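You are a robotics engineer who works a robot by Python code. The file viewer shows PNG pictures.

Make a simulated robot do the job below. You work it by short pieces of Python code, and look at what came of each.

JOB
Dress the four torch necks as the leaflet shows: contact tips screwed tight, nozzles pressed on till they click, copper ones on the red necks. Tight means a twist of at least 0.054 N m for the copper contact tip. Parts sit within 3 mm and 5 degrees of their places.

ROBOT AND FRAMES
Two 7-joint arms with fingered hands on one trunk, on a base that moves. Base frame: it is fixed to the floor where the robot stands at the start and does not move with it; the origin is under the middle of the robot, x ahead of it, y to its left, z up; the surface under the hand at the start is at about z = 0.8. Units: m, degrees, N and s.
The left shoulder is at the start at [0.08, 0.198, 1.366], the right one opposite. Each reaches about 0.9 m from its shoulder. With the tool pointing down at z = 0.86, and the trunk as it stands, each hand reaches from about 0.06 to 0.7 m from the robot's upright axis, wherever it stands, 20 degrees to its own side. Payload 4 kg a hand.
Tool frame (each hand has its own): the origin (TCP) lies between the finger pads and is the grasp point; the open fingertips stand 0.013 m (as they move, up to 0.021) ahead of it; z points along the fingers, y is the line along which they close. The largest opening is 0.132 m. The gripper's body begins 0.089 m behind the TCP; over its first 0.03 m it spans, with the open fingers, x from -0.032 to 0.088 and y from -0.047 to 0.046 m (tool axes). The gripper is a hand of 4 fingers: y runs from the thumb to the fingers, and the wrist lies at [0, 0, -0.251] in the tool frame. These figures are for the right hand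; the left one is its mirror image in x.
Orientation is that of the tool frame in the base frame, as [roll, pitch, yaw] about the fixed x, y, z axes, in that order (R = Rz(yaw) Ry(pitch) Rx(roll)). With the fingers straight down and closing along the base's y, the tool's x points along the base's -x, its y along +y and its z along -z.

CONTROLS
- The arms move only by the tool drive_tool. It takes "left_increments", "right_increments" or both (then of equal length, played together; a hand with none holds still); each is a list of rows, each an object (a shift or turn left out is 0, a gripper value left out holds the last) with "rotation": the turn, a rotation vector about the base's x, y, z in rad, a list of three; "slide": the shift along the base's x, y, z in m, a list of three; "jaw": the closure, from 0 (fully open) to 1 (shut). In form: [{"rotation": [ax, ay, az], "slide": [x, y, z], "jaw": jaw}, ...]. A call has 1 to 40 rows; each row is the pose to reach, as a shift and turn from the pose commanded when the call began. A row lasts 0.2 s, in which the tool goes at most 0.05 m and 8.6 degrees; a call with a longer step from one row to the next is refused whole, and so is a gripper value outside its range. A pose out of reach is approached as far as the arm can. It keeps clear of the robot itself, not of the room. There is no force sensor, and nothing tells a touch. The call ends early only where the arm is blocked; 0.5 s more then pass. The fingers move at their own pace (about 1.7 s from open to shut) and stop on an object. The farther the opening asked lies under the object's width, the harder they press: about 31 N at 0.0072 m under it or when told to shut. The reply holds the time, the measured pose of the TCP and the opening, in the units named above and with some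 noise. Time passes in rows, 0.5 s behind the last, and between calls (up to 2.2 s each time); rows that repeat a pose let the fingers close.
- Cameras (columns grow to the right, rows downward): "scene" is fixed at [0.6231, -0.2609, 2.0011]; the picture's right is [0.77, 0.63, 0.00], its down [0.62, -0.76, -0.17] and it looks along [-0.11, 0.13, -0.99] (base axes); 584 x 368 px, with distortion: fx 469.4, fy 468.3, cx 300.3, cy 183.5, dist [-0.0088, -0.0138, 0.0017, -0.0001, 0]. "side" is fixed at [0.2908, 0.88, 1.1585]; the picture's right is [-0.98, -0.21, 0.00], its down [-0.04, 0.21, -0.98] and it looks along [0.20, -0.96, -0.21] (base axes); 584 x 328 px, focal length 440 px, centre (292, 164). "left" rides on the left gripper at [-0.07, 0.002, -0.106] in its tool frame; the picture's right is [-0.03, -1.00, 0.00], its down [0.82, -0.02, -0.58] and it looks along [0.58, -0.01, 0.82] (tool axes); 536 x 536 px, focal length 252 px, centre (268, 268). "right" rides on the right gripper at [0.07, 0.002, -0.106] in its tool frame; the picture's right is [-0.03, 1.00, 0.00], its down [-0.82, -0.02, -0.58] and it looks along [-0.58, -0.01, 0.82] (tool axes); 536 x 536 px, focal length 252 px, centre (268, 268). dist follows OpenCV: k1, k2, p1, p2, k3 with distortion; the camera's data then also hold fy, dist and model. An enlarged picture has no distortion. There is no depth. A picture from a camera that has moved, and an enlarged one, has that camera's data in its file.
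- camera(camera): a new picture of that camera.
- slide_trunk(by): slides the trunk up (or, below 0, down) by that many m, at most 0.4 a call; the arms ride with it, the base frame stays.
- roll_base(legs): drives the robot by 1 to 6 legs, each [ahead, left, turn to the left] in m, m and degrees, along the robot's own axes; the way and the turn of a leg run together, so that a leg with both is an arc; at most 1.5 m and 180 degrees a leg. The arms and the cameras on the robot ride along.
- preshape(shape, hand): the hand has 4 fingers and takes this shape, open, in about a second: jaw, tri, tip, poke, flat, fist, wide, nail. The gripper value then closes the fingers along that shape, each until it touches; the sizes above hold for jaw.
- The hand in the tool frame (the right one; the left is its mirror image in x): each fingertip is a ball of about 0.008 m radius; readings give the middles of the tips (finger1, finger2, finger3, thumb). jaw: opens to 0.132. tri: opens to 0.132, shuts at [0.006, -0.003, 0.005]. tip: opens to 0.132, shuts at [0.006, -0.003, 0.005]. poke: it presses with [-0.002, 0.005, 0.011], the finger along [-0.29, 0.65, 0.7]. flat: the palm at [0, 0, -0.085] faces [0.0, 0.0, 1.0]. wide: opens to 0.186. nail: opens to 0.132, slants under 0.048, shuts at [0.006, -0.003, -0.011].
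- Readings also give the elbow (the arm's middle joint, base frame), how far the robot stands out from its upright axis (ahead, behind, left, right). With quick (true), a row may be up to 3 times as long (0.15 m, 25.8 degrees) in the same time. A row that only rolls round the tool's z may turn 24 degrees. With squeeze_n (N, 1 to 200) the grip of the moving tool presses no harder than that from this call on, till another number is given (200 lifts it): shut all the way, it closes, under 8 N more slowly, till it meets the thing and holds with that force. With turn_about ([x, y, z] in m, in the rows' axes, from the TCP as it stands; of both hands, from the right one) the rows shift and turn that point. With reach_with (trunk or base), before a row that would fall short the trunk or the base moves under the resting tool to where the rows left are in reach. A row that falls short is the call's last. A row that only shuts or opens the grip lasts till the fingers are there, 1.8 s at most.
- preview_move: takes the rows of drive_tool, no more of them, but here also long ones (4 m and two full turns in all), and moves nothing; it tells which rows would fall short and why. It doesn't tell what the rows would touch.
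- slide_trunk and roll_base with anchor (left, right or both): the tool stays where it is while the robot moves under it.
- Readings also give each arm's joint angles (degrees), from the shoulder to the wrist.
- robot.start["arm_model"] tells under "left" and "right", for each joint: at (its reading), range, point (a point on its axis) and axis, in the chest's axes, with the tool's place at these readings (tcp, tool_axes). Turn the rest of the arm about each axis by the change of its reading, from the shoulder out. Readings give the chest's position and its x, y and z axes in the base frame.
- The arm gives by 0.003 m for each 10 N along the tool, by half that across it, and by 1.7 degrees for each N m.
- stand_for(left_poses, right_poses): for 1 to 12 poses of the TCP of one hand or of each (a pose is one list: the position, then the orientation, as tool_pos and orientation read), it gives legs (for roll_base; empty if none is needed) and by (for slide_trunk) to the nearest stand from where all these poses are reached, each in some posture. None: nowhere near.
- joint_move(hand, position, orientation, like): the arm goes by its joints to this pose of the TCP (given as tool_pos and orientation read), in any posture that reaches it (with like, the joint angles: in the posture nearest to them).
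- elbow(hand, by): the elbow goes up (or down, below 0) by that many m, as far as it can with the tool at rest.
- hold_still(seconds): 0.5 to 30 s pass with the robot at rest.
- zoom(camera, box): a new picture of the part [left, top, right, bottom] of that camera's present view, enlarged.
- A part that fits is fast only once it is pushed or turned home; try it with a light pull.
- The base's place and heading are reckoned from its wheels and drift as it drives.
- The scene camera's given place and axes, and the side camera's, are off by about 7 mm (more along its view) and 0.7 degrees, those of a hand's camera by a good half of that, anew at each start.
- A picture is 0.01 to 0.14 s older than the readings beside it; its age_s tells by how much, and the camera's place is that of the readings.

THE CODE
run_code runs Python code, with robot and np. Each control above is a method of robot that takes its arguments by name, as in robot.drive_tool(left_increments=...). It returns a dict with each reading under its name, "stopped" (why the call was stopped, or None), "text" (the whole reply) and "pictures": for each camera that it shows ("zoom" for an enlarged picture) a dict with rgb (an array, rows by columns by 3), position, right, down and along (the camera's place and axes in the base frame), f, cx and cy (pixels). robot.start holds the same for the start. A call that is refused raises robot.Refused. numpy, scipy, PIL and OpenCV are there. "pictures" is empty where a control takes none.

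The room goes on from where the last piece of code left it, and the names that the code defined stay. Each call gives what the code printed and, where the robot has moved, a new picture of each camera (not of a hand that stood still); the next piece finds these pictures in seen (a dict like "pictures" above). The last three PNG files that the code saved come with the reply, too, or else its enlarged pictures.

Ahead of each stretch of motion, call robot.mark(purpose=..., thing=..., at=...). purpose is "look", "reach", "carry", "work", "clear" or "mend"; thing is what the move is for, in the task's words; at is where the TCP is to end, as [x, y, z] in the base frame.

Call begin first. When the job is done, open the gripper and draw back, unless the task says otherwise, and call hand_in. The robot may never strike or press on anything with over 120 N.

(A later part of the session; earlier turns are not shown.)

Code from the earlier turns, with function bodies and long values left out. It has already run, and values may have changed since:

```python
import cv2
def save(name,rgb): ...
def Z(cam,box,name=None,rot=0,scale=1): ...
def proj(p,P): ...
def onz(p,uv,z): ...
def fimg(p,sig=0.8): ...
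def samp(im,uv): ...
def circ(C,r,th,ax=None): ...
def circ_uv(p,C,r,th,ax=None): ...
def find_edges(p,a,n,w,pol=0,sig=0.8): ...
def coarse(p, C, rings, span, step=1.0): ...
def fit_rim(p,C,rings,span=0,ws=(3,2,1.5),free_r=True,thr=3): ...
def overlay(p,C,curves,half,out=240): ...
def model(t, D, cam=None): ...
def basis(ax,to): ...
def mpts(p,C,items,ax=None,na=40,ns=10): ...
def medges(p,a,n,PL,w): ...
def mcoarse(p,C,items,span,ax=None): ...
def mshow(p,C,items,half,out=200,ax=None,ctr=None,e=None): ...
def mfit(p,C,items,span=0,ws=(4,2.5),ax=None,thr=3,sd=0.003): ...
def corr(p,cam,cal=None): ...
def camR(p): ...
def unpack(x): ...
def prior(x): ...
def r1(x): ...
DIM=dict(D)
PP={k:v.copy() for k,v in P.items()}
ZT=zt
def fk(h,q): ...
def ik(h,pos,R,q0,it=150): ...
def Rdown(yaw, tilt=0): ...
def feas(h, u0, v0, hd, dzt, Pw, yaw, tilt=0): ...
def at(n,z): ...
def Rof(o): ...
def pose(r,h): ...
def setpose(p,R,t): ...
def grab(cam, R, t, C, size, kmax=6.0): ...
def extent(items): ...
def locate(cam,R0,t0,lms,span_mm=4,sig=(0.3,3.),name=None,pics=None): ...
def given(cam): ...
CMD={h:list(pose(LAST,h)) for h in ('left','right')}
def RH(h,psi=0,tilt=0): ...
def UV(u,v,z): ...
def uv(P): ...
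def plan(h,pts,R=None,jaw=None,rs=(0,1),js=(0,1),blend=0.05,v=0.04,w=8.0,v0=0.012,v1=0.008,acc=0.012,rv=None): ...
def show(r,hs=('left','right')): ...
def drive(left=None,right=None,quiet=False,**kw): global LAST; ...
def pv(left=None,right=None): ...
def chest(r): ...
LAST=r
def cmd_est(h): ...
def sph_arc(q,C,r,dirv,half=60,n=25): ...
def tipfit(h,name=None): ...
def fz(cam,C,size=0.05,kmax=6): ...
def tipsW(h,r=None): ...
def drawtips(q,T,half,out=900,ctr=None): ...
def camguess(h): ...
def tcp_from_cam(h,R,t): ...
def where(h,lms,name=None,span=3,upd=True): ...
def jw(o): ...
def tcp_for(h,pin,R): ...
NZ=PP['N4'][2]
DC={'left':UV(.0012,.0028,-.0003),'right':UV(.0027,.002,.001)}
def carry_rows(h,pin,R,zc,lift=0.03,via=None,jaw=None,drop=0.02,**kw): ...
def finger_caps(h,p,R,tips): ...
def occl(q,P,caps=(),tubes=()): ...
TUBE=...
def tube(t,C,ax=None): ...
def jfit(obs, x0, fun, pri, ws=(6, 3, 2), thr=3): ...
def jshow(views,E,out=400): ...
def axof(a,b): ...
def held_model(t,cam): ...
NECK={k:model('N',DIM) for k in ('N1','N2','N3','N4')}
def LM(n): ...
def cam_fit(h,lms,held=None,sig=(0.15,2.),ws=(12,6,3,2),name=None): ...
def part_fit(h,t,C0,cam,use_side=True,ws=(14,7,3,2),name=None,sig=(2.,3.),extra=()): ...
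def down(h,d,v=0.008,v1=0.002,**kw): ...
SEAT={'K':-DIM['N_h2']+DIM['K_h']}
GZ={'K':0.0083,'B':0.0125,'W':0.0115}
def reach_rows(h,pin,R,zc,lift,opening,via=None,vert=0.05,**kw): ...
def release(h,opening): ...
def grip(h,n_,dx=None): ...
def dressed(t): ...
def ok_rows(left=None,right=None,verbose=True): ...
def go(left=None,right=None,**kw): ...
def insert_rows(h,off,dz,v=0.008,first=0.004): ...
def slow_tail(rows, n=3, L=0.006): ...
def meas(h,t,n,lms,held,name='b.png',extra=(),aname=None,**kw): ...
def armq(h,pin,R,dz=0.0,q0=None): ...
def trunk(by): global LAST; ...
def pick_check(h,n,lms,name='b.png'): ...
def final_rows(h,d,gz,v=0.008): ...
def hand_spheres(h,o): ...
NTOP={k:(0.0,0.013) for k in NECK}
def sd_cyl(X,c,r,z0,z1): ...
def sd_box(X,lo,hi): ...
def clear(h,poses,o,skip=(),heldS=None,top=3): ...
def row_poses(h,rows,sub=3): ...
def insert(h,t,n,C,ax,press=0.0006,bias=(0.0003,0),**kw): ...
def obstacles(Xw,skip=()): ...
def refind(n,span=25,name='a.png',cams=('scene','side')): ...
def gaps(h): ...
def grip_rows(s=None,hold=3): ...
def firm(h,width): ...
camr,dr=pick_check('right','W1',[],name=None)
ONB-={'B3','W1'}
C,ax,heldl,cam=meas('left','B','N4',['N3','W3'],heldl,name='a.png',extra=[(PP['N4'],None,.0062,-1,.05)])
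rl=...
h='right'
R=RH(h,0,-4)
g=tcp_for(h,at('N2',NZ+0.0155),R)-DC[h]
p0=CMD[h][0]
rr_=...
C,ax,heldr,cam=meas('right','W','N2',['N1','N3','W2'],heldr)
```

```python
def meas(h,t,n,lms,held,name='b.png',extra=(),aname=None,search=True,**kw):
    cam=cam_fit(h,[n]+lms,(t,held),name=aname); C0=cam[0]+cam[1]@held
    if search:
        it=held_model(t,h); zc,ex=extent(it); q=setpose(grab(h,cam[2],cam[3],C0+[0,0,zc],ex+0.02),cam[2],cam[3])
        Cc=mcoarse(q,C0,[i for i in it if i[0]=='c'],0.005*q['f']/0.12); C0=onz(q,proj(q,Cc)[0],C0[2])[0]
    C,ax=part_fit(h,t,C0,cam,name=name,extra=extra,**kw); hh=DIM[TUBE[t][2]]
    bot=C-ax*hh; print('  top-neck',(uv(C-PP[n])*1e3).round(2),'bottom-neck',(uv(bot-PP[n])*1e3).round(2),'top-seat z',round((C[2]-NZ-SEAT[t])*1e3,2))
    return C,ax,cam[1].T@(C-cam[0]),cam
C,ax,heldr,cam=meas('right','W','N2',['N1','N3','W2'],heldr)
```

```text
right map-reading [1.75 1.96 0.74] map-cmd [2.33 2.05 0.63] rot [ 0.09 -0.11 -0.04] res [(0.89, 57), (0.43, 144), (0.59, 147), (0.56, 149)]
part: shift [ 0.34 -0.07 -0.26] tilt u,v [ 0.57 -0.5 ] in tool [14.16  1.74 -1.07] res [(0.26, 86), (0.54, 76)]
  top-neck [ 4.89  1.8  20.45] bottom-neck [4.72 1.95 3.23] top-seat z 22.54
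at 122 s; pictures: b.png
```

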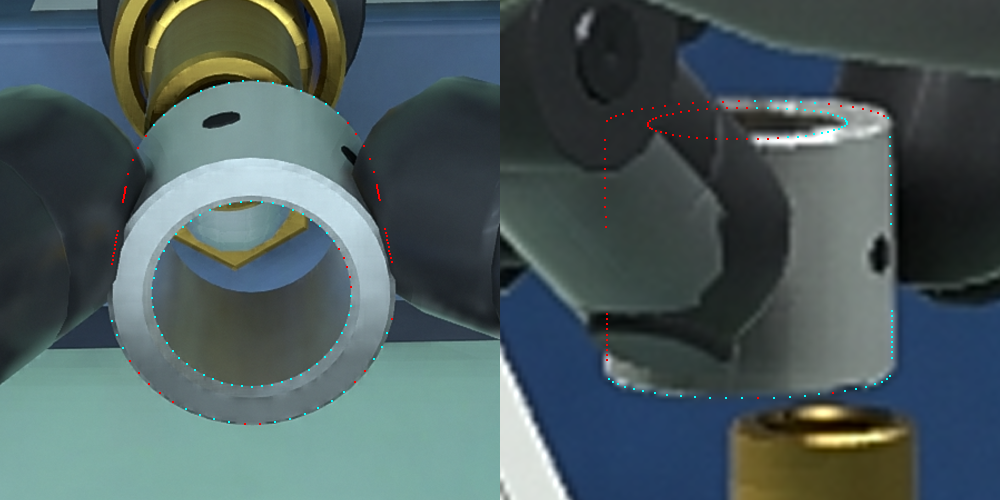

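```python
def centre(h,t,n,C,ax,dz=0.0,f=0.9):
    hh=DIM[TUBE[t][2]] if t in TUBE else 0; off=C-ax*hh*f-PP[n]; s=np.array([-off[0],-off[1],dz])
    return go(**{h:[{'slide':(s*k).tolist()} for k in (0.4,0.75,0.95,1.0,1.0)]})
r=centre('right','W','N2',C,ax,-0.001)
C,ax,heldr,cam=meas('right','W','N2',['N1','N3','W2'],heldr,name='a.png',search=False)
if np.linalg.norm((C-ax*0.017-PP['N2'])[:2])<0.0012:
    off=C-ax*0.015-PP['N2']
    r=go(right=insert_rows('right',off,NZ+SEAT['W']-C[2]-0.0005,first=0.0007,v=0.005))
    C,ax,heldr,cam=meas('right','W','N2',['N1','N3','W2'],heldr,search=False)
```

```text
t 123.1 stopped: None
right uvz [0.4995 0.1242 0.9864] err mm [ 0.1029 -0.0461 -0.4105] rot err [-0.05  0.13  0.  ] w 0.0082 
  q [-25.7, -42.6, 69.3, 81.7, 122.6, 146.7, 57.2] 
  tips [[0.018, 0.0158, 0.0044], [-0.0177, 0.0065, 0.0053], [-0.0181, -0.0057, 0.0041], [0.0183, -0.0134, 0.0054]]
trunk [-0.839, 0.001]
right map-reading [1.84 2.8  1.44] map-cmd [1.94 2.76 1.03] rot [ 0.09 -0.09 -0.05] res [(1.02, 79), (0.49, 146), (0.6, 149), (0.56, 147)]
part: shift [ 0.06  0.   -0.11] tilt u,v [ 0.75 -0.41] in tool [14.09  1.75 -0.96] res [(0.21, 89), (0.46, 77)]
  top-neck [-0.17  0.57 19.74] bottom-neck [-0.4   0.69  2.53] top-seat z 21.83
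t 124.8 stopped: None
right uvz [0.5001 0.1239 0.966 ] err mm [0.3069 0.3443 1.5187] rot err [-0.14  0.17  0.01] w 0.0086 
  q [-25.3, -40.3, 63.7, 82.9, 126.0, 142.3, 60.2] 
  tips [[0.0168, 0.0171, 0.0051], [-0.0177, 0.0065, 0.0053], [-0.0181, -0.0057, 0.0041], [0.0176, -0.012, 0.0054]]
trunk [-0.839, 0.001]
right map-reading [1.4  1.34 0.5 ] map-cmd [1.7  1.68 2.02] rot [ 0.13 -0.02  0.02] res [(0.87, 119), (0.38, 122), (0.4, 131), (0.6, 148)]
part: shift [-0.04  0.42  0.83] tilt u,v [-0.47 -0.67] in tool [14.19  2.16 -1.79] res [(0.28, 73), (0.74, 67)]
  top-neck [-0.08 -0.76 -0.75] bottom-neck [  0.06  -0.55 -17.97] top-seat z 1.33
at 125 s; pictures: scene, right, side, a.png, b.png
```

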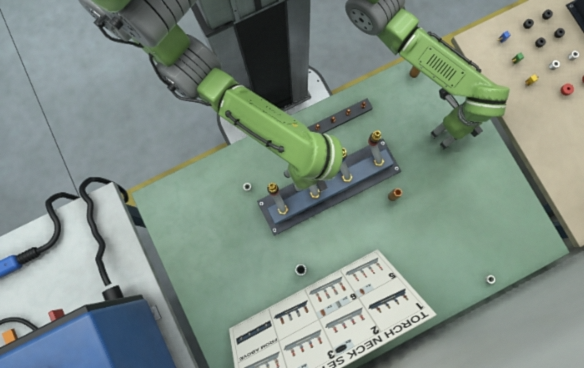

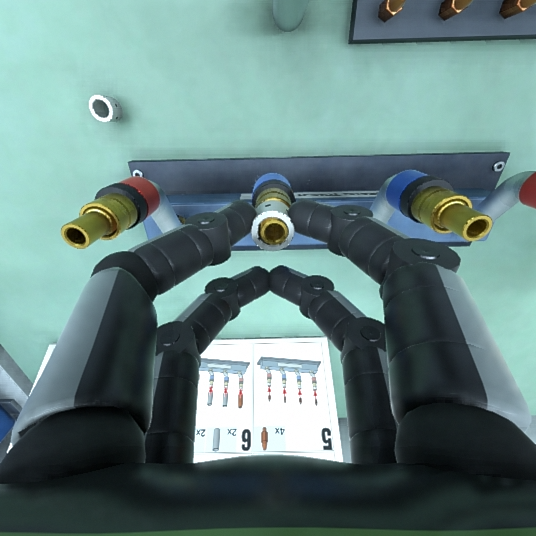

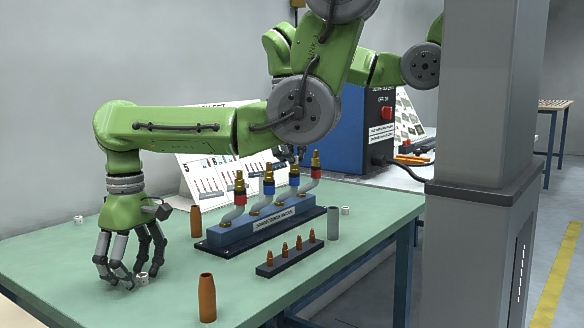

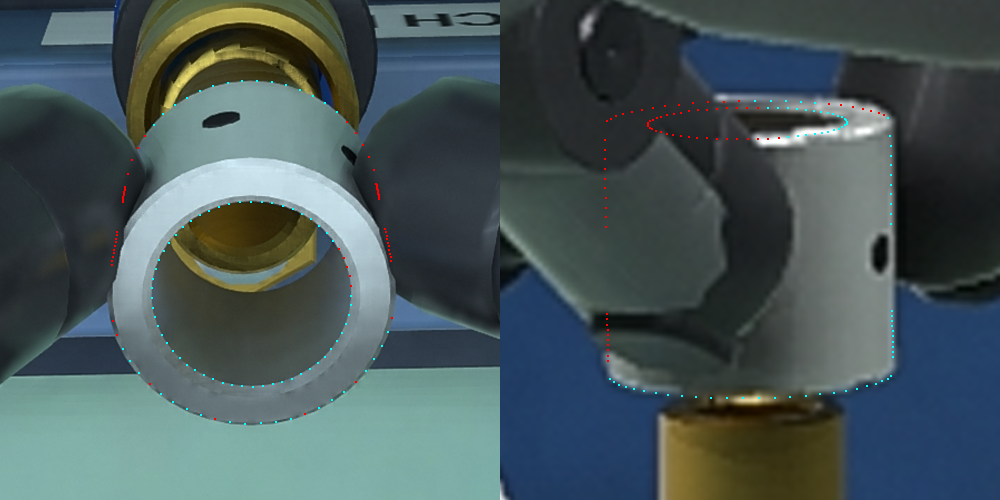

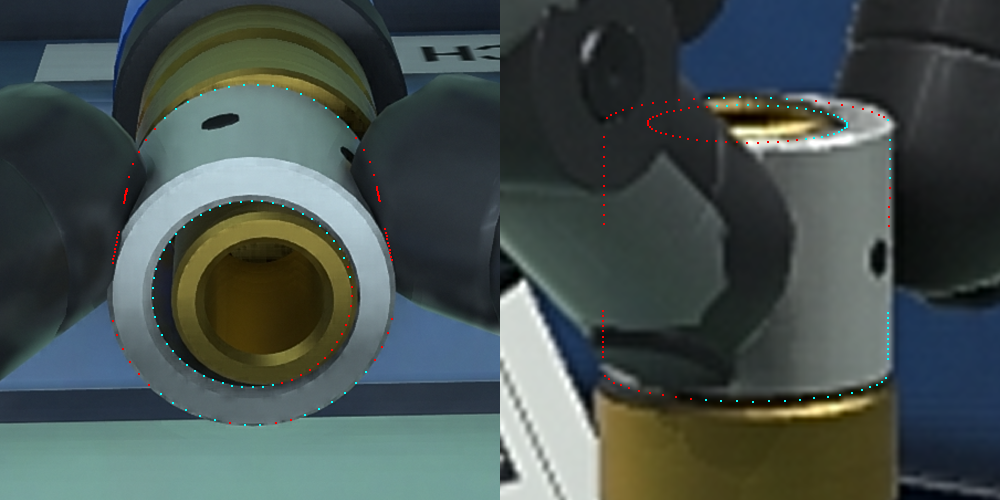

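```python
SEAT.update(K=-0.0384,B=-0.0186,W=-0.0009,G=0.0317,C=0.0317)
NECK['N2']=dressed('W')
h='right'; p0=CMD[h][0]; DC[h]=UV(.0017,.0018,.001)
OPT={}
for psi,t in ((-85,0),(-85,8),(-80,12)):
    R=RH(h,psi,t); g=tcp_for(h,at('W2',ZT+0.0115),R)-DC[h]
    for k,via in enumerate(([np.r_[g[:2],1.0]],[UV(0.48,-0.02,1.005),UV(0.44,-0.06,0.92),np.r_[g[:2],0.86]],[UV(0.52,-0.03,1.005),UV(0.45,-0.08,0.90),np.r_[g[:2],0.85]])):
        rows=slow_tail(plan(h,[np.r_[p0[:2],1.005]]+via+[g],R,rs=(0.08,0.55),blend=[0.012]+[0.03]*len(via),v0=0.008,v1=0.002,acc=0.005),n=1); OPT[psi,t,k]=rows
        print(psi,t,k,len(rows),ok_rows(right=rows),clear(h,row_poses(h,rows),0.033,skip=['W2','N2']))
```

```text
PREVIEW: right hand would fall short: row 14, 15, 16, 17, 18, 19, 20, 21, 22, 23 (row 14: the arm would meet the robot's body; short by 0.027 m and 5.0 degrees; no clear posture reaches the last pose from here; it does with the base 0.0 m ahead and 0.1 to the left; it does with the tool turned by [5.0, 14.0, 0.0] degrees about the base axes; with reach_with the robot looks for a place from which the rows are in reach)
-85 0 0 23 False [('bar', 7, 68), ('N1', 19, 28), ('N3', 37, 0)]
PREVIEW: right hand would fall short: row 14, 16, 17, 18, 19, 20, 21, 22, 23 (row 14: the arm would meet the robot's body; short by 0.028 m and 5.0 degrees; no clear posture reaches the last pose from here; it does with the base 0.0 m ahead and 0.1 to the left; it does with the tool turned by [5.0, 14.0, 0.0] degrees about the base axes; with reach_with the robot looks for a place from which the rows are in reach)
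-85 0 1 23 False [('bar', 7, 68), ('N1', 21, 33), ('N3', 37, 0)]
PREVIEW: right hand would fall short: row 18, 19, 20, 21, 22, 23 (row 18: the arm would meet the robot's body; short by 0.019 m and 0.0 degrees; no clear posture reaches the last pose from here; it does with the base 0.0 m ahead and 0.1 to the left; it does with the tool turned by [5.0, 14.0, 0.0] degrees about the base axes; with reach_with the robot looks for a place from which the rows are in reach)
-85 0 2 23 False [('bar', 7, 68), ('N1', 23, 22), ('N3', 37, 0)]
-85 8 0 23 True [('bar', 7, 68), ('N1', 15, 59), ('N3', 37, 0)]
-85 8 1 23 True [('bar', 7, 68), ('N1', 15, 68), ('N3', 37, 0)]
-85 8 2 23 True [('bar', 7, 68), ('N1', 15, 68), ('N3', 37, 0)]
-80 12 0 22 True [('bar', 7, 65), ('N1', 8, 56), ('N3', 37, 0)]
-80 12 1 22 True [('bar', 7, 65), ('N1', 8, 65), ('N3', 37, 0)]
-80 12 2 23 True [('bar', 7, 68), ('N1', 8, 68), ('N3', 37, 0)]
at 125 s; pictures: scene, side
```

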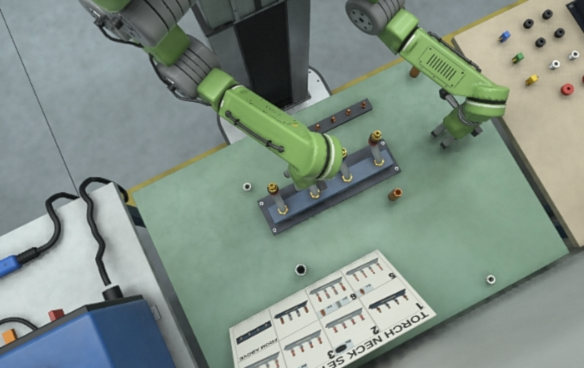

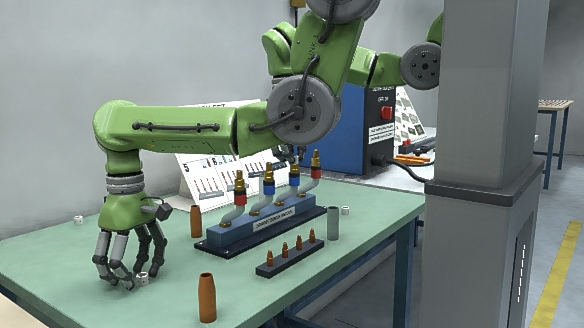

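```python
caml,dl=pick_check('left','W3',[],name=None)
robot.mark(purpose='reach',thing='white diffuser',at=CMD['left'][0].tolist())
r=drive(left=grip_rows(),right=[{'jaw':jw(0.033)}],squeeze_n=10); firm('left',19.4); ONB.discard('W3'); NTOP['N2']=(0,0.010)
h='right'; p0=CMD[h][0]; R=RH(h,-86,9); g=tcp_for(h,at('W2',ZT+0.0118),R)-DC[h]
rr_=slow_tail(plan(h,[np.r_[p0[:2],1.003],np.r_[g[:2],1.003],g],R,rs=(0.08,0.5),blend=[0.015,0.03],v0=0.008,v1=0.002,acc=0.005),n=1)
print(len(rr_),clear(h,row_poses(h,rr_),0.033,skip=['W2']))
h='left'; R=RH(h,0,0); DC[h]=UV(.001,.0025,.001); g=tcp_for(h,at('N4',NZ+0.0135),R)-DC[h]; p0=CMD[h][0]
rl=slow_tail(plan(h,[np.r_[p0[:2],0.88],UV(0.565,0.37,1.0),np.r_[g[:2],1.003],g],R,rs=(0.2,0.8),blend=[0.03,0.05,0.01],v0=0.006,v1=0.002,acc=0.005))
rl=[{'slide':[0,0,0]}]*0+rl
print(len(rl),clear(h,row_poses(h,rl),0.016,heldS=np.array([[-0.018,0,0.005,0.010]])))
robot.mark(purpose='carry',thing='white diffuser',at=(g-[0,0,0.022]).tolist())
r=go(left=rl,right=rr_)
heldl=np.array([-0.018,0,-0.0025])
C,ax,heldl,cam=meas('left','W','N4',['N3','G2'],heldl)
camr,dr=pick_check('right','W2',[],name='c.png')
```

```text
left map-reading [ 1.05  3.03 -1.15] map-cmd [ 1.2   5.12 -1.16] rot [ 0.03 -0.01 -0.01] res [(0.46, 150)]
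pinch - part foot (mm) [-0.4156  2.1619  9.5842]
t 126.8 stopped: None
left uvz [0.5431 0.5177 0.8171] err mm [ 0.457   1.9008 -0.012 ] rot err [ 0.12  0.07 -0.1 ] w 0.0098 
  q [23.1, -13.4, 18.8, 84.4, 144.8, 109.2, 41.5] 
  tips [[-0.0176, 0.0148, 0.0053], [0.018, 0.0069, 0.0046], [0.0182, -0.0037, 0.0046], [-0.0184, -0.0149, 0.0046]]
right uvz [0.4992 0.1242 0.9647] err mm [-0.6216  0.6878  0.2187] rot err [-0.14  0.17  0.01] w 0.0344 
  q [-25.4, -40.3, 63.6, 82.9, 126.1, 142.2, 60.3] 
  tips [[0.0177, 0.0251, 0.0052], [-0.018, 0.0244, 0.0054], [-0.018, -0.024, 0.0044], [0.0173, -0.0251, 0.0054]]
trunk [-0.839, 0.001]
left gaps 13.7 -5.4
23 [('N2', 4, 0), ('bar', 7, 68), ('N1', 14, 60)]
19 [('N4', 3, 56), ('N3', 49, 56), ('C2', 103, 0)]
t 132.5 stopped: None
left uvz [0.5049 0.3055 0.9887] err mm [ 0.369  -0.4593  1.1217] rot err [ 0.08  0.18 -0.  ] w 0.0094 
  q [-18.8, -40.5, 57.0, 96.2, 119.5, 148.6, 48.1] 
  tips [[-0.0181, 0.0146, 0.0048], [0.018, 0.0069, 0.0046], [0.0182, -0.0037, 0.0046], [-0.0184, -0.0149, 0.0046]]
right uvz [ 0.4337 -0.0371  0.8193] err mm [ 0.4179 -0.7817 -0.6662] rot err [-0.02  0.22  0.17] w 0.0347 
  q [-1.9, -35.1, 14.3, 106.7, 138.6, 103.4, 146.1] 
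  tips [[0.0177, 0.0251, 0.0052], [-0.0181, 0.025, 0.0048], [-0.018, -0.024, 0.0044], [0.0173, -0.0251, 0.0054]]
trunk [-0.839, 0.001]
left map-reading [ 0.57  1.98 -0.56] map-cmd [0.94 1.52 0.56] rot [-0.21 -0.06  0.02] res [(0.53, 75), (0.66, 150), (0.26, 129)]
part: shift [-0.22  0.11  0.67] tilt u,v [-0.03  0.94] in tool [-17.93  -0.68  -3.18] res [(0.37, 87), (0.62, 87)]
  top-neck [ 0.01 -0.29 21.23] bottom-neck [ 0.02 -0.57  4.01] top-seat z 22.13
right map-reading [0.39 1.87 1.05] map-cmd [0.81 1.09 0.39] rot [ 0.07 -0.02  0.01] res [(0.54, 149)]
pinch - part foot (mm) [-0.964  -0.7207 11.1795]
at 132 s; pictures: scene, right, left, side, b.png, c.png
```

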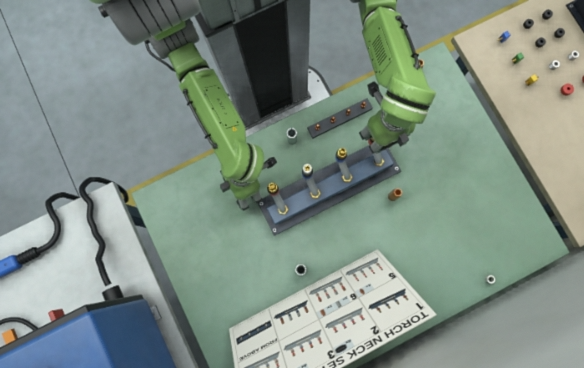

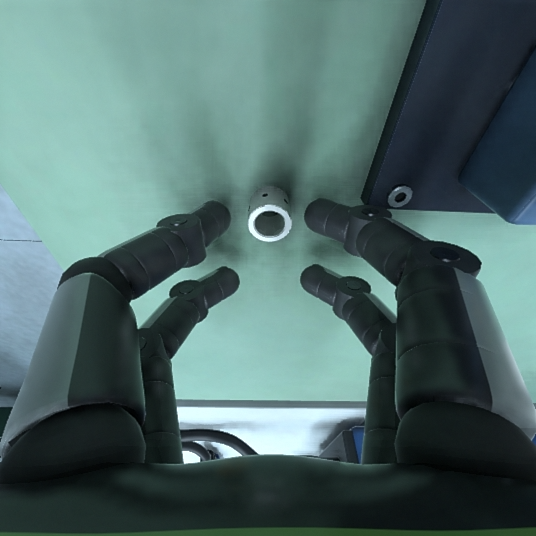

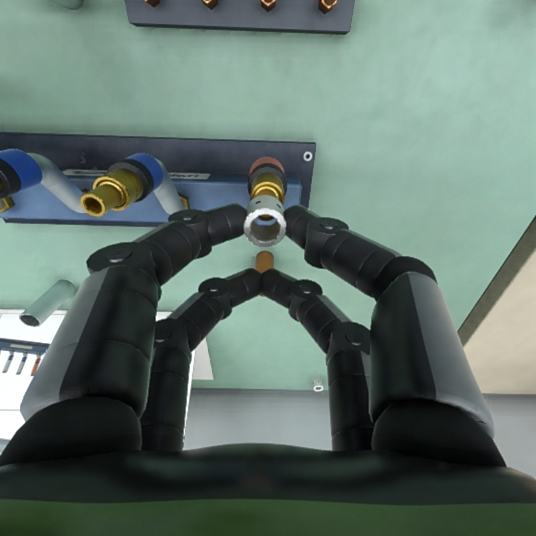

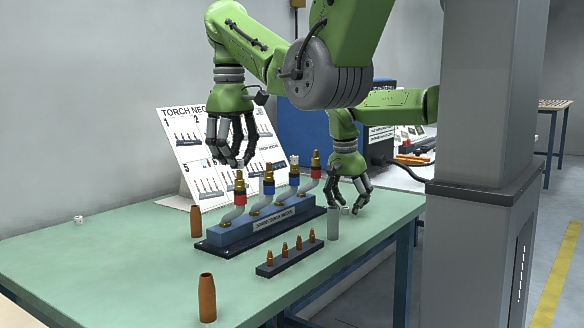

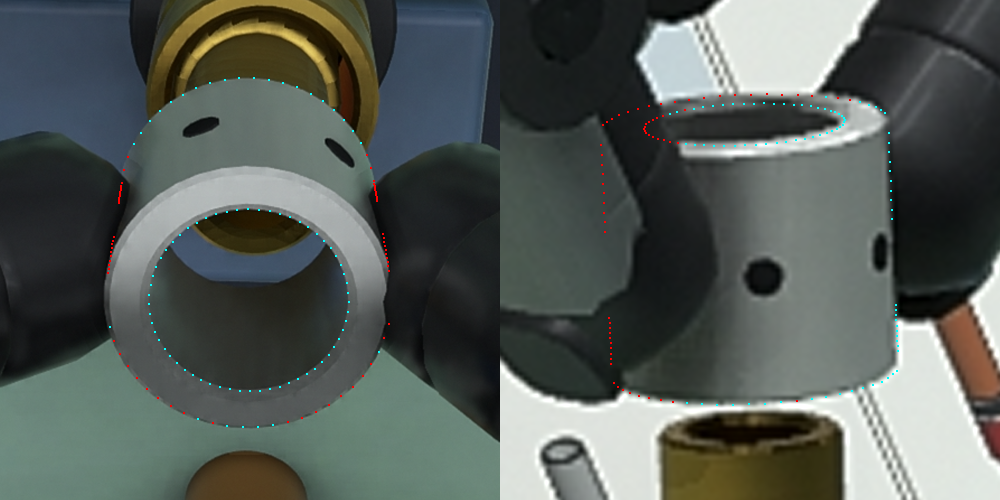

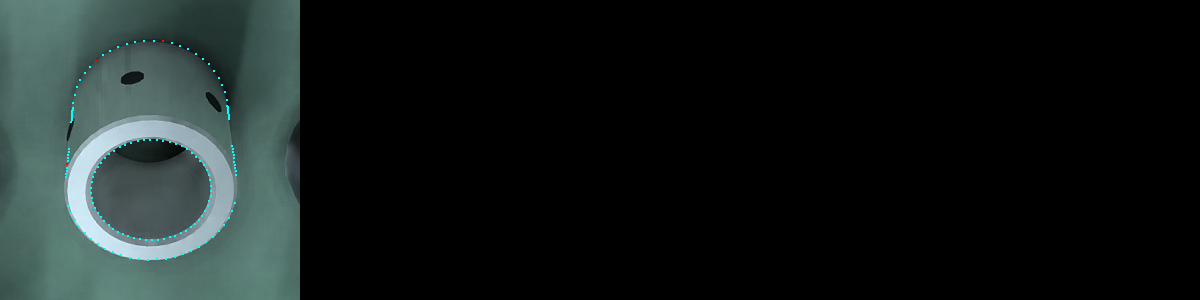

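```python
off=C-ax*0.015-PP['N4']
r=go(left=insert_rows('left',off,NZ+SEAT['W']-C[2]-0.0003,first=0.001,v=0.005))
C,ax,heldl,cam=meas('left','W','N4',['N3','G2'],heldl,search=False)
h='left'; p0=CMD[h][0]
for t,z in ((20,0.963),(22,0.95),(25,0.93),(25,0.91),(28,0.90)):
    R=RH(h,0,t); g=tcp_for(h,at('W4',z),R)-DC[h]
    rows=plan(h,[np.r_[p0[:2],1.005],UV(0.72,0.38,1.0),g],R,rs=(0.1,0.8),blend=[0.015,0.08])
    print(t,z,ok_rows(left=rows),clear(h,[(tcp_for(h,at('W4',0.813),R),R)],[0.034],skip=['W4']),armq(h,at('N3',1.0),R)[1].round(0),armq(h,at('N3',0.96),R)[1].round(0))
camr,dr=pick_check('right','W2',[],name=None)
```

```text
t 134.0 stopped: None
left uvz [0.5032 0.3046 0.9662] err mm [-1.3862 -1.9186  1.0509] rot err [ 0.08  0.18 -0.  ] w 0.0095 
  q [-18.8, -37.8, 50.6, 97.6, 123.7, 143.2, 52.3] 
  tips [[-0.0181, 0.0146, 0.0048], [0.018, 0.0069, 0.0046], [0.0182, -0.0037, 0.0046], [-0.0184, -0.0149, 0.0046]]
trunk [-0.839, 0.001]
left map-reading [ 1.8   3.09 -0.33] map-cmd [0.42 1.17 0.72] rot [-0.16 -0.1   0.  ] res [(0.7, 123), (0.49, 146), (0.27, 130)]
part: shift [-0.21 -0.03  0.35] tilt u,v [-1.54  0.39] in tool [-18.13  -0.65  -3.53] res [(0.22, 70), (0.29, 90)]
  top-neck [-0.74 -0.12 -0.67] bottom-neck [ -0.27  -0.24 -17.88] top-seat z 0.23
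20 0.963 True [('wall', 28, 0), ('leaflet', 152, 0), ('C1', 203, 0)] [-46. -31.  35. 117. 116. 134.  81.] [-46. -32.  32. 113. 124. 122.  91.]
22 0.95 True [('wall', 28, 0), ('leaflet', 152, 0), ('C1', 200, 0)] [-48. -32.  34. 118. 116. 131.  84.] [-48. -33.  31. 114. 124. 119.  93.]
25 0.93 True [('wall', 29, 0), ('leaflet', 151, 0), ('C1', 196, 0)] [-50. -34.  33. 119. 116. 127.  89.] [-50. -35.  30. 115. 123. 115.  98.]
25 0.91 True [('wall', 29, 0), ('leaflet', 151, 0), ('C1', 196, 0)] [-50. -34.  33. 119. 116. 127.  89.] [-50. -35.  30. 115. 123. 115.  98.]
PREVIEW: left hand would fall short: row 15 (row 15: joint 5 at its end (1 is at the shoulder); short by 0.007 m and 0.0 degrees; another posture of the arm reaches the last pose; with reach_with the robot looks for a place from which the rows are in reach)
28 0.9 False [('wall', 30, 0), ('leaflet', 151, 0), ('C1', 191, 0)] [-53. -35.  32. 121. 115. 123.  93.] [-53. -36.  30. 116. 122. 112. 102.]
right map-reading [0.73 1.69 0.67] map-cmd [1.15 0.91 0.01] rot [ 0.09 -0.01  0.01] res [(0.66, 149)]
pinch - part foot (mm) [-0.6195 -0.8966 10.8022]
at 134 s; pictures: scene, left, side, b.png
```

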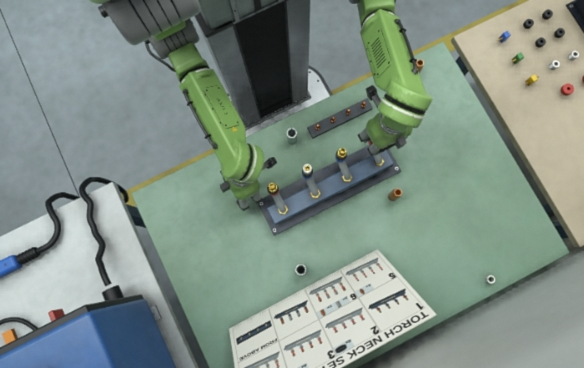

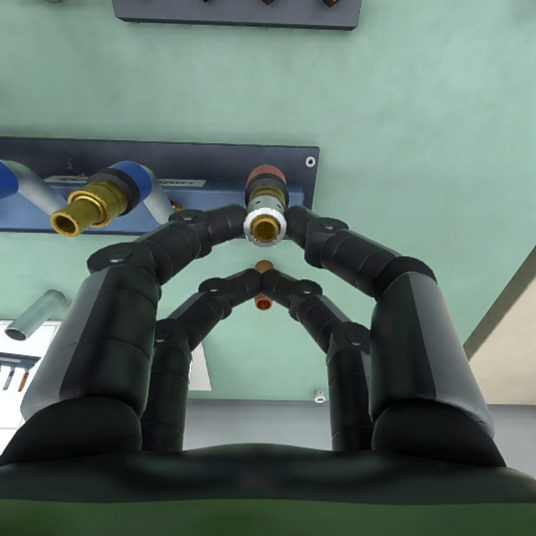

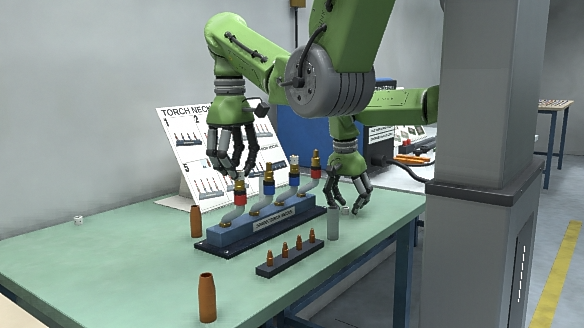

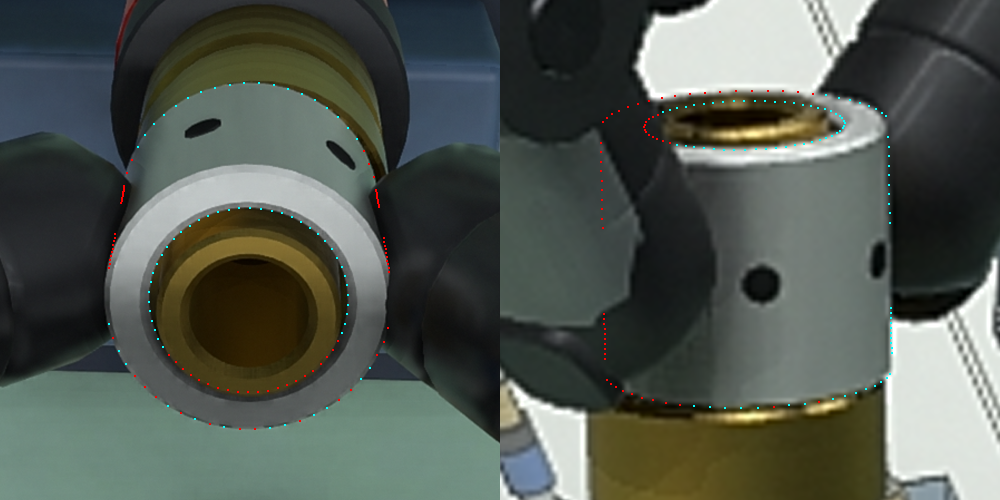

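```python
NECK['N4']=dressed('W')
s=UV(-dr[0],-dr[1],0.7)/1e3
robot.mark(purpose='reach',thing='white diffuser',at=(CMD['right'][0]+s).tolist())
r=drive(left=[{'jaw':jw(0.034)}],right=[{'slide':(s*0.5).tolist()}]+grip_rows(s),squeeze_n=10); firm('right',19.4); ONB.discard('W2')
h='left'; p0=CMD[h][0]; RW=RH(h,0,22); DC[h]=UV(.0026,.0028,.001); g=tcp_for(h,at('W4',0.982),RW)-DC[h]
rl=plan(h,[np.r_[p0[:2],1.0],UV(0.72,0.38,1.0),g],RW,rs=(0.1,0.8),blend=[0.012,0.08],v0=0.008,v1=0.004,acc=0.005)
print(len(rl),clear(h,row_poses(h,rl),0.034))
h='right'; p0=CMD[h][0]; R=RH(h,0,9); DC[h]=UV(.0017,.003,.0013); g=tcp_for(h,at('N1',NZ+0.0155),R)-DC[h]
rr_=slow_tail(plan(h,[np.r_[p0[:2],1.006],np.r_[g[:2],1.006],g],R,rs=(0.45,0.95),blend=[0.02,0.012],v0=0.006,v1=0.002,acc=0.005),n=2)
print(len(rr_),clear(h,row_poses(h,rr_),0.016,heldS=np.array([[0.018,0,0.008,0.010]])))
robot.mark(purpose='carry',thing='white diffuser',at=(g-[0,0,0.022]).tolist())
r=go(left=rl,right=rr_)
heldr=np.array([0.018,0.001,0.005])+R.T@[0,0,0.0065]
C,ax,heldr,cam=meas('right','W','N1',['N2','G2'],heldr)
```

```text
t 137.5 stopped: None
left uvz [0.5031 0.3043 0.9659] err mm [-1.4844 -2.1839  0.7509] rot err [ 0.08  0.18 -0.  ] w 0.0332 
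  q [-18.8, -37.8, 50.4, 97.7, 123.8, 143.1, 52.4] 
  tips [[-0.0182, 0.0254, 0.0051], [0.0177, 0.0248, 0.0064], [0.0182, -0.0249, 0.0047], [-0.0179, -0.0262, 0.0052]]
right uvz [ 0.434  -0.0355  0.8204] err mm [ 0.1637 -0.0793 -0.2662] rot err [-0.02  0.22  0.17] w 0.0095 
  q [-2.1, -35.1, 14.4, 106.7, 138.5, 103.7, 146.2] 
  tips [[0.0183, 0.0167, 0.0051], [-0.0183, 0.0065, 0.0047], [-0.0177, -0.007, 0.0048], [0.0181, -0.0148, 0.0057]]
trunk [-0.839, 0.001]
right gaps 15.5 -2.5
18 [('N4', 6, 0), ('wall', 28, 53), ('N3', 34, 0)]
22 [('N1', 3, 65), ('bar', 15, 0), ('N2', 50, 65)]
t 142.5 stopped: None
left uvz [0.9314 0.4204 0.9927] err mm [-0.7767  0.367   0.3212] rot err [0.13 0.05 0.04] w 0.0332 
  q [2.6, 45.7, 10.6, 35.9, 157.0, 83.2, 63.2] 
  tips [[-0.0182, 0.0254, 0.0051], [0.0177, 0.0248, 0.0064], [0.0182, -0.0249, 0.0047], [-0.0179, -0.0262, 0.0052]]
right uvz [0.5027 0.0336 0.9919] err mm [-0.124  -1.3332 -0.1326] rot err [0.35 0.06 0.04] w 0.0073 
  q [-9.7, -47.9, 50.6, 110.6, 130.6, 131.6, 51.3] 
  tips [[0.0182, 0.0128, 0.0043], [-0.018, 0.0053, 0.0049], [-0.0185, -0.0063, 0.005], [0.0182, -0.0133, 0.0054]]
trunk [-0.839, 0.001]
right map-reading [2.83 2.9  1.39] map-cmd [2.71 1.57 1.25] rot [-0.08 -0.19 -0.02] res [(0.49, 52), (0.3, 125), (0.42, 72)]
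part: shift [-0.36  0.    0.41] tilt u,v [-1.26 -0.87] in tool [19.15  1.99 -2.18] res [(0.6, 70), (0.58, 84)]
  top-neck [-1.25  0.59 22.41] bottom-neck [-0.88  0.85  5.19] top-seat z 23.31
at 142 s; pictures: scene, right, left, side, b.png
```

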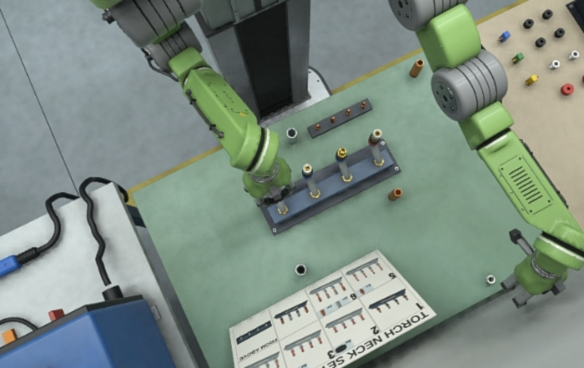

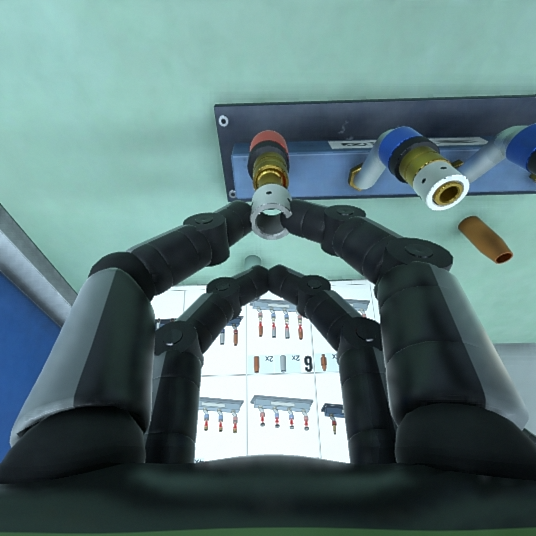

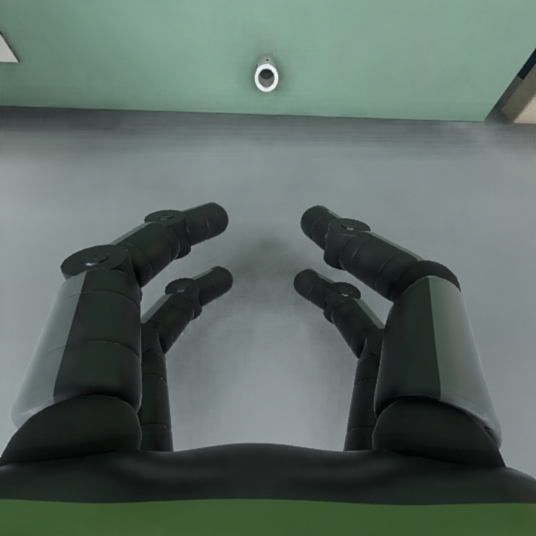

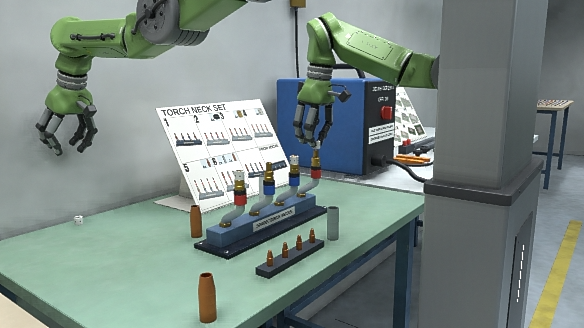

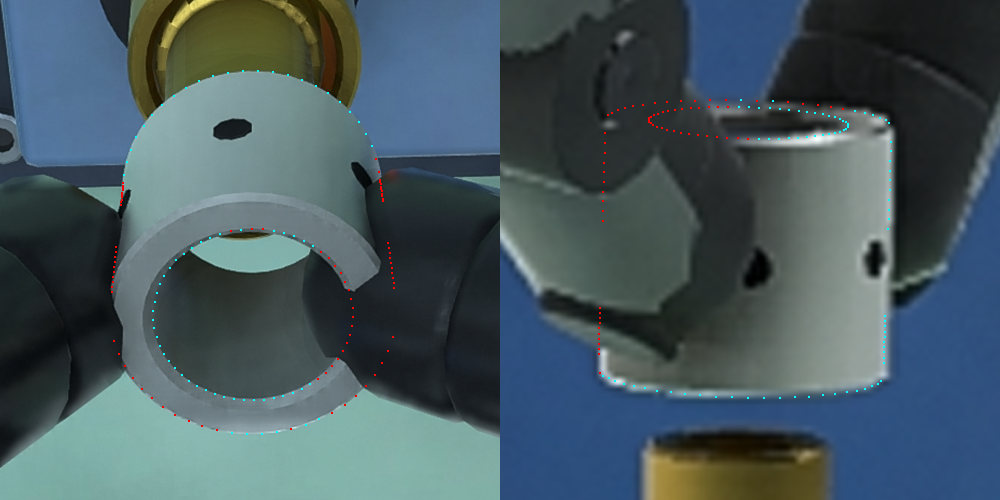

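```python
off=C-ax*0.015-PP['N1']; s=np.array([-off[0],-off[1],-0.002])
r=go(right=[{'slide':(s*k).tolist(),'jaw':1.0} for k in (0.4,0.75,0.95,1.0,1.0)],squeeze_n=5); print(gaps('right'))
C,ax,heldr,cam=meas('right','W','N1',['N2','G2'],heldr)
```

```text
t 143.5 stopped: None
right uvz [0.5049 0.0333 0.9919] err mm [ 1.0878 -0.854   1.8674] rot err [0.35 0.06 0.04] w 0.0071 
  q [-9.5, -47.5, 50.4, 110.2, 130.8, 131.4, 51.4] 
  tips [[0.0182, 0.0137, 0.0047], [-0.0178, 0.0048, 0.0073], [-0.0188, -0.0057, 0.0054], [0.0177, -0.0127, 0.0041]]
trunk [-0.839, 0.001]
(np.float64(10.4), np.float64(-5.5))
right map-reading [2.14 2.87 0.19] map-cmd [3.23 2.02 2.06] rot [-0.09 -0.21  0.  ] res [(0.43, 51), (0.37, 125), (0.28, 73)]
part: shift [ 0.5   0.05 -0.6 ] tilt u,v [-1.2  1.4] in tool [19.05  2.88 -1.55] res [(0.49, 72), (0.65, 83)]
  top-neck [ 0.4   1.13 20.61] bottom-neck [0.76 0.71 3.4 ] top-seat z 21.51
at 144 s; pictures: scene, side, b.png
```

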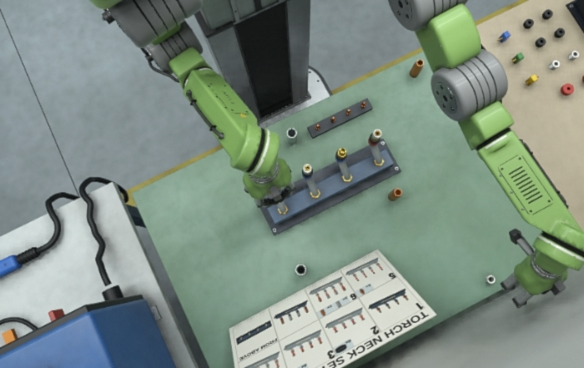

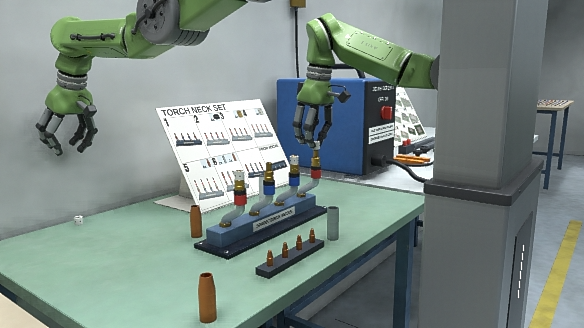

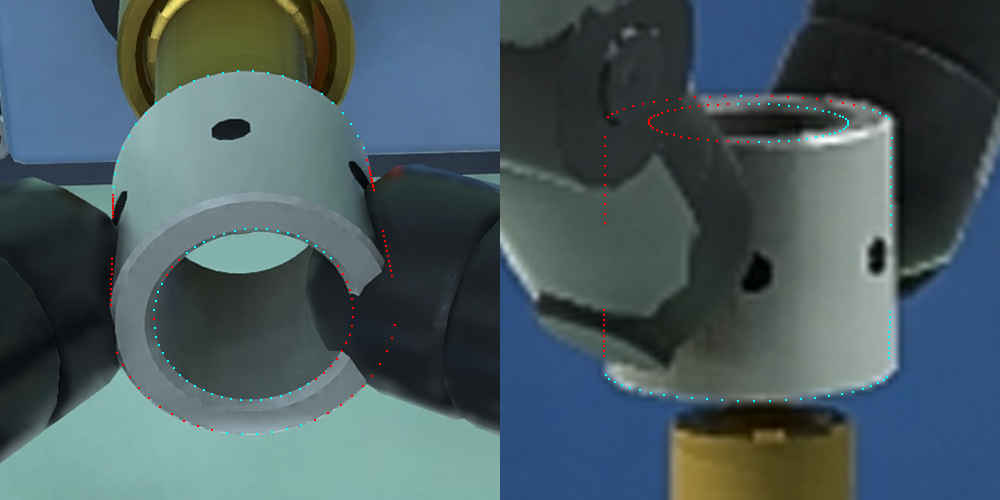

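```python
off=C-ax*0.016-PP['N1']
r=go(right=insert_rows('right',off,-0.0105,first=0.0008,v=0.003)); print(gaps('right'))
C,ax,heldr,cam=meas('right','W','N1',['N2','G2'],heldr,search=False)
```

```text
t 145.2 stopped: None
right uvz [0.5036 0.0341 0.9812] err mm [0.5497 0.7277 1.6674] rot err [0.35 0.06 0.04] w 0.0074 
  q [-9.5, -47.0, 48.0, 110.6, 132.6, 128.7, 53.1] 
  tips [[0.0182, 0.0137, 0.0047], [-0.0178, 0.0048, 0.0073], [-0.0188, -0.0057, 0.0054], [0.0177, -0.0127, 0.0041]]
trunk [-0.839, 0.001]
(np.float64(10.4), np.float64(-5.5))
right map-reading [1.8  1.27 0.43] map-cmd [2.35 1.99 2.09] rot [-0.07 -0.21  0.03] res [(0.44, 46), (0.28, 122), (0.24, 97)]
part: shift [ 0.46 -0.25  0.02] tilt u,v [-1.96  1.33] in tool [18.59  2.64 -1.49] res [(0.51, 78), (0.71, 83)]
  top-neck [-0.76  0.12 10.16] bottom-neck [-0.17 -0.27 -7.04] top-seat z 11.06
at 145 s; pictures: scene, right, side, b.png
```

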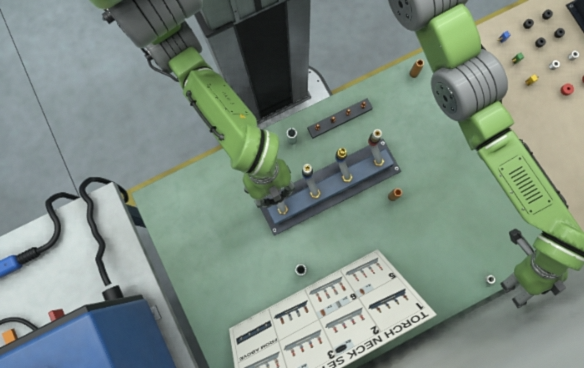

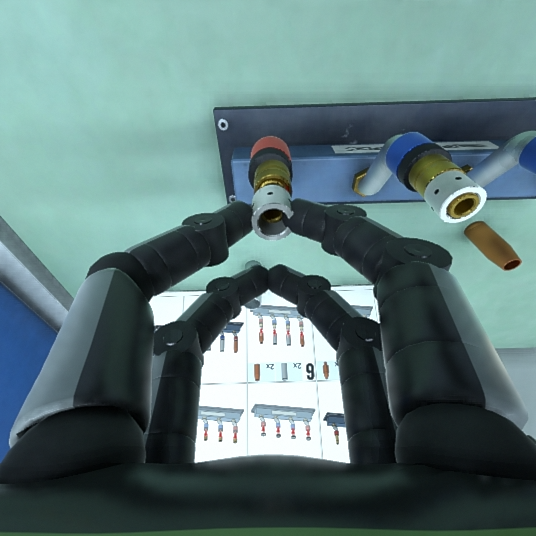

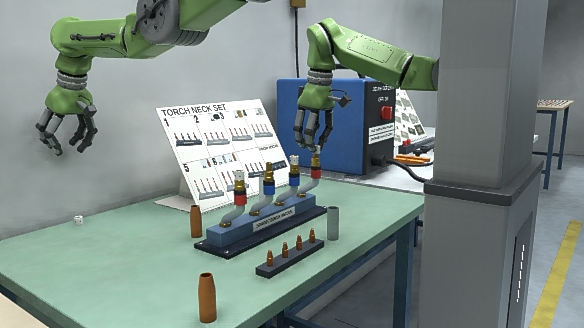

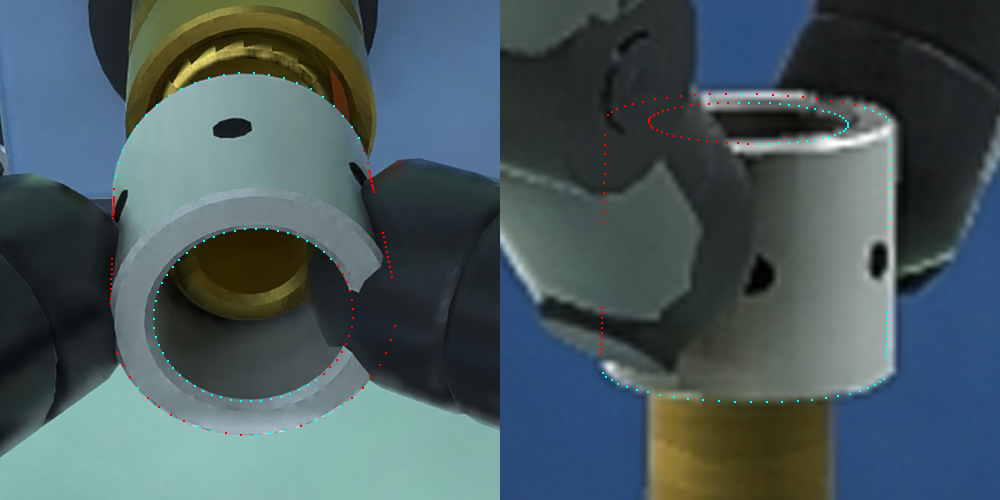

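```python
r=go(right=insert_rows('right',UV(-0.0003,0,0),-0.011,first=0.001,v=0.003)); print(gaps('right'))
C,ax,heldr,cam=meas('right','W','N1',['N2','G2'],heldr,search=False,name='a.png')
if C[2]-NZ-SEAT['W']<0.006:
    robot.mark(purpose='clear',thing='white diffuser',at=(CMD['right'][0]+[0,0,0.04]).tolist())
    r=drive(right=[{'jaw':jw(0.030)}]*2,squeeze_n=10); print(gaps('right'))
    Z('right',[190,130,350,290],'b.png',scale=1.5)
    q=fz('side',at('N1',NZ-0.02)); save('c.png',cv2.resize(q['rgb'],None,fx=2,fy=2,interpolation=cv2.INTER_CUBIC))
```

```text
t 146.5 stopped: None
right uvz [0.5035 0.0342 0.9691] err mm [0.1171 0.7768 0.5674] rot err [0.35 0.06 0.04] w 0.008 
  q [-9.5, -46.0, 45.8, 110.2, 134.2, 126.1, 54.8] 
  tips [[0.0182, 0.0137, 0.0047], [-0.0178, 0.0048, 0.0073], [-0.0188, -0.0057, 0.0054], [0.0177, -0.0127, 0.0041]]
trunk [-0.839, 0.001]
(np.float64(10.4), np.float64(-5.5))
right map-reading [1.79 1.69 1.02] map-cmd [1.91 2.47 1.58] rot [-0.09 -0.16  0.13] res [(0.76, 114), (0.47, 118), (0.22, 106)]
part: shift [-0.41 -0.61  0.68] tilt u,v [-2.98 -0.25] in tool [18.89  2.03 -2.23] res [(0.49, 55), (0.39, 77)]
  top-neck [-1.31  0.   -0.66] bottom-neck [ -0.41   0.08 -17.86] top-seat z 0.24
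t 147.9 stopped: None
right uvz [0.5034 0.0339 0.9689] err mm [0.019  0.5115 0.3674] rot err [0.35 0.06 0.04] w 0.0302 
  q [-9.5, -46.0, 45.7, 110.2, 134.2, 126.1, 54.8] 
  tips [[0.0178, 0.0232, 0.0057], [-0.0185, 0.0227, 0.0043], [-0.0183, -0.0231, 0.0053], [0.0185, -0.0235, 0.0046]]
trunk [-0.839, 0.001]
(np.float64(30.7), np.float64(29.8))
at 148 s; pictures: scene, right, side, a.png, b.png, c.png
```

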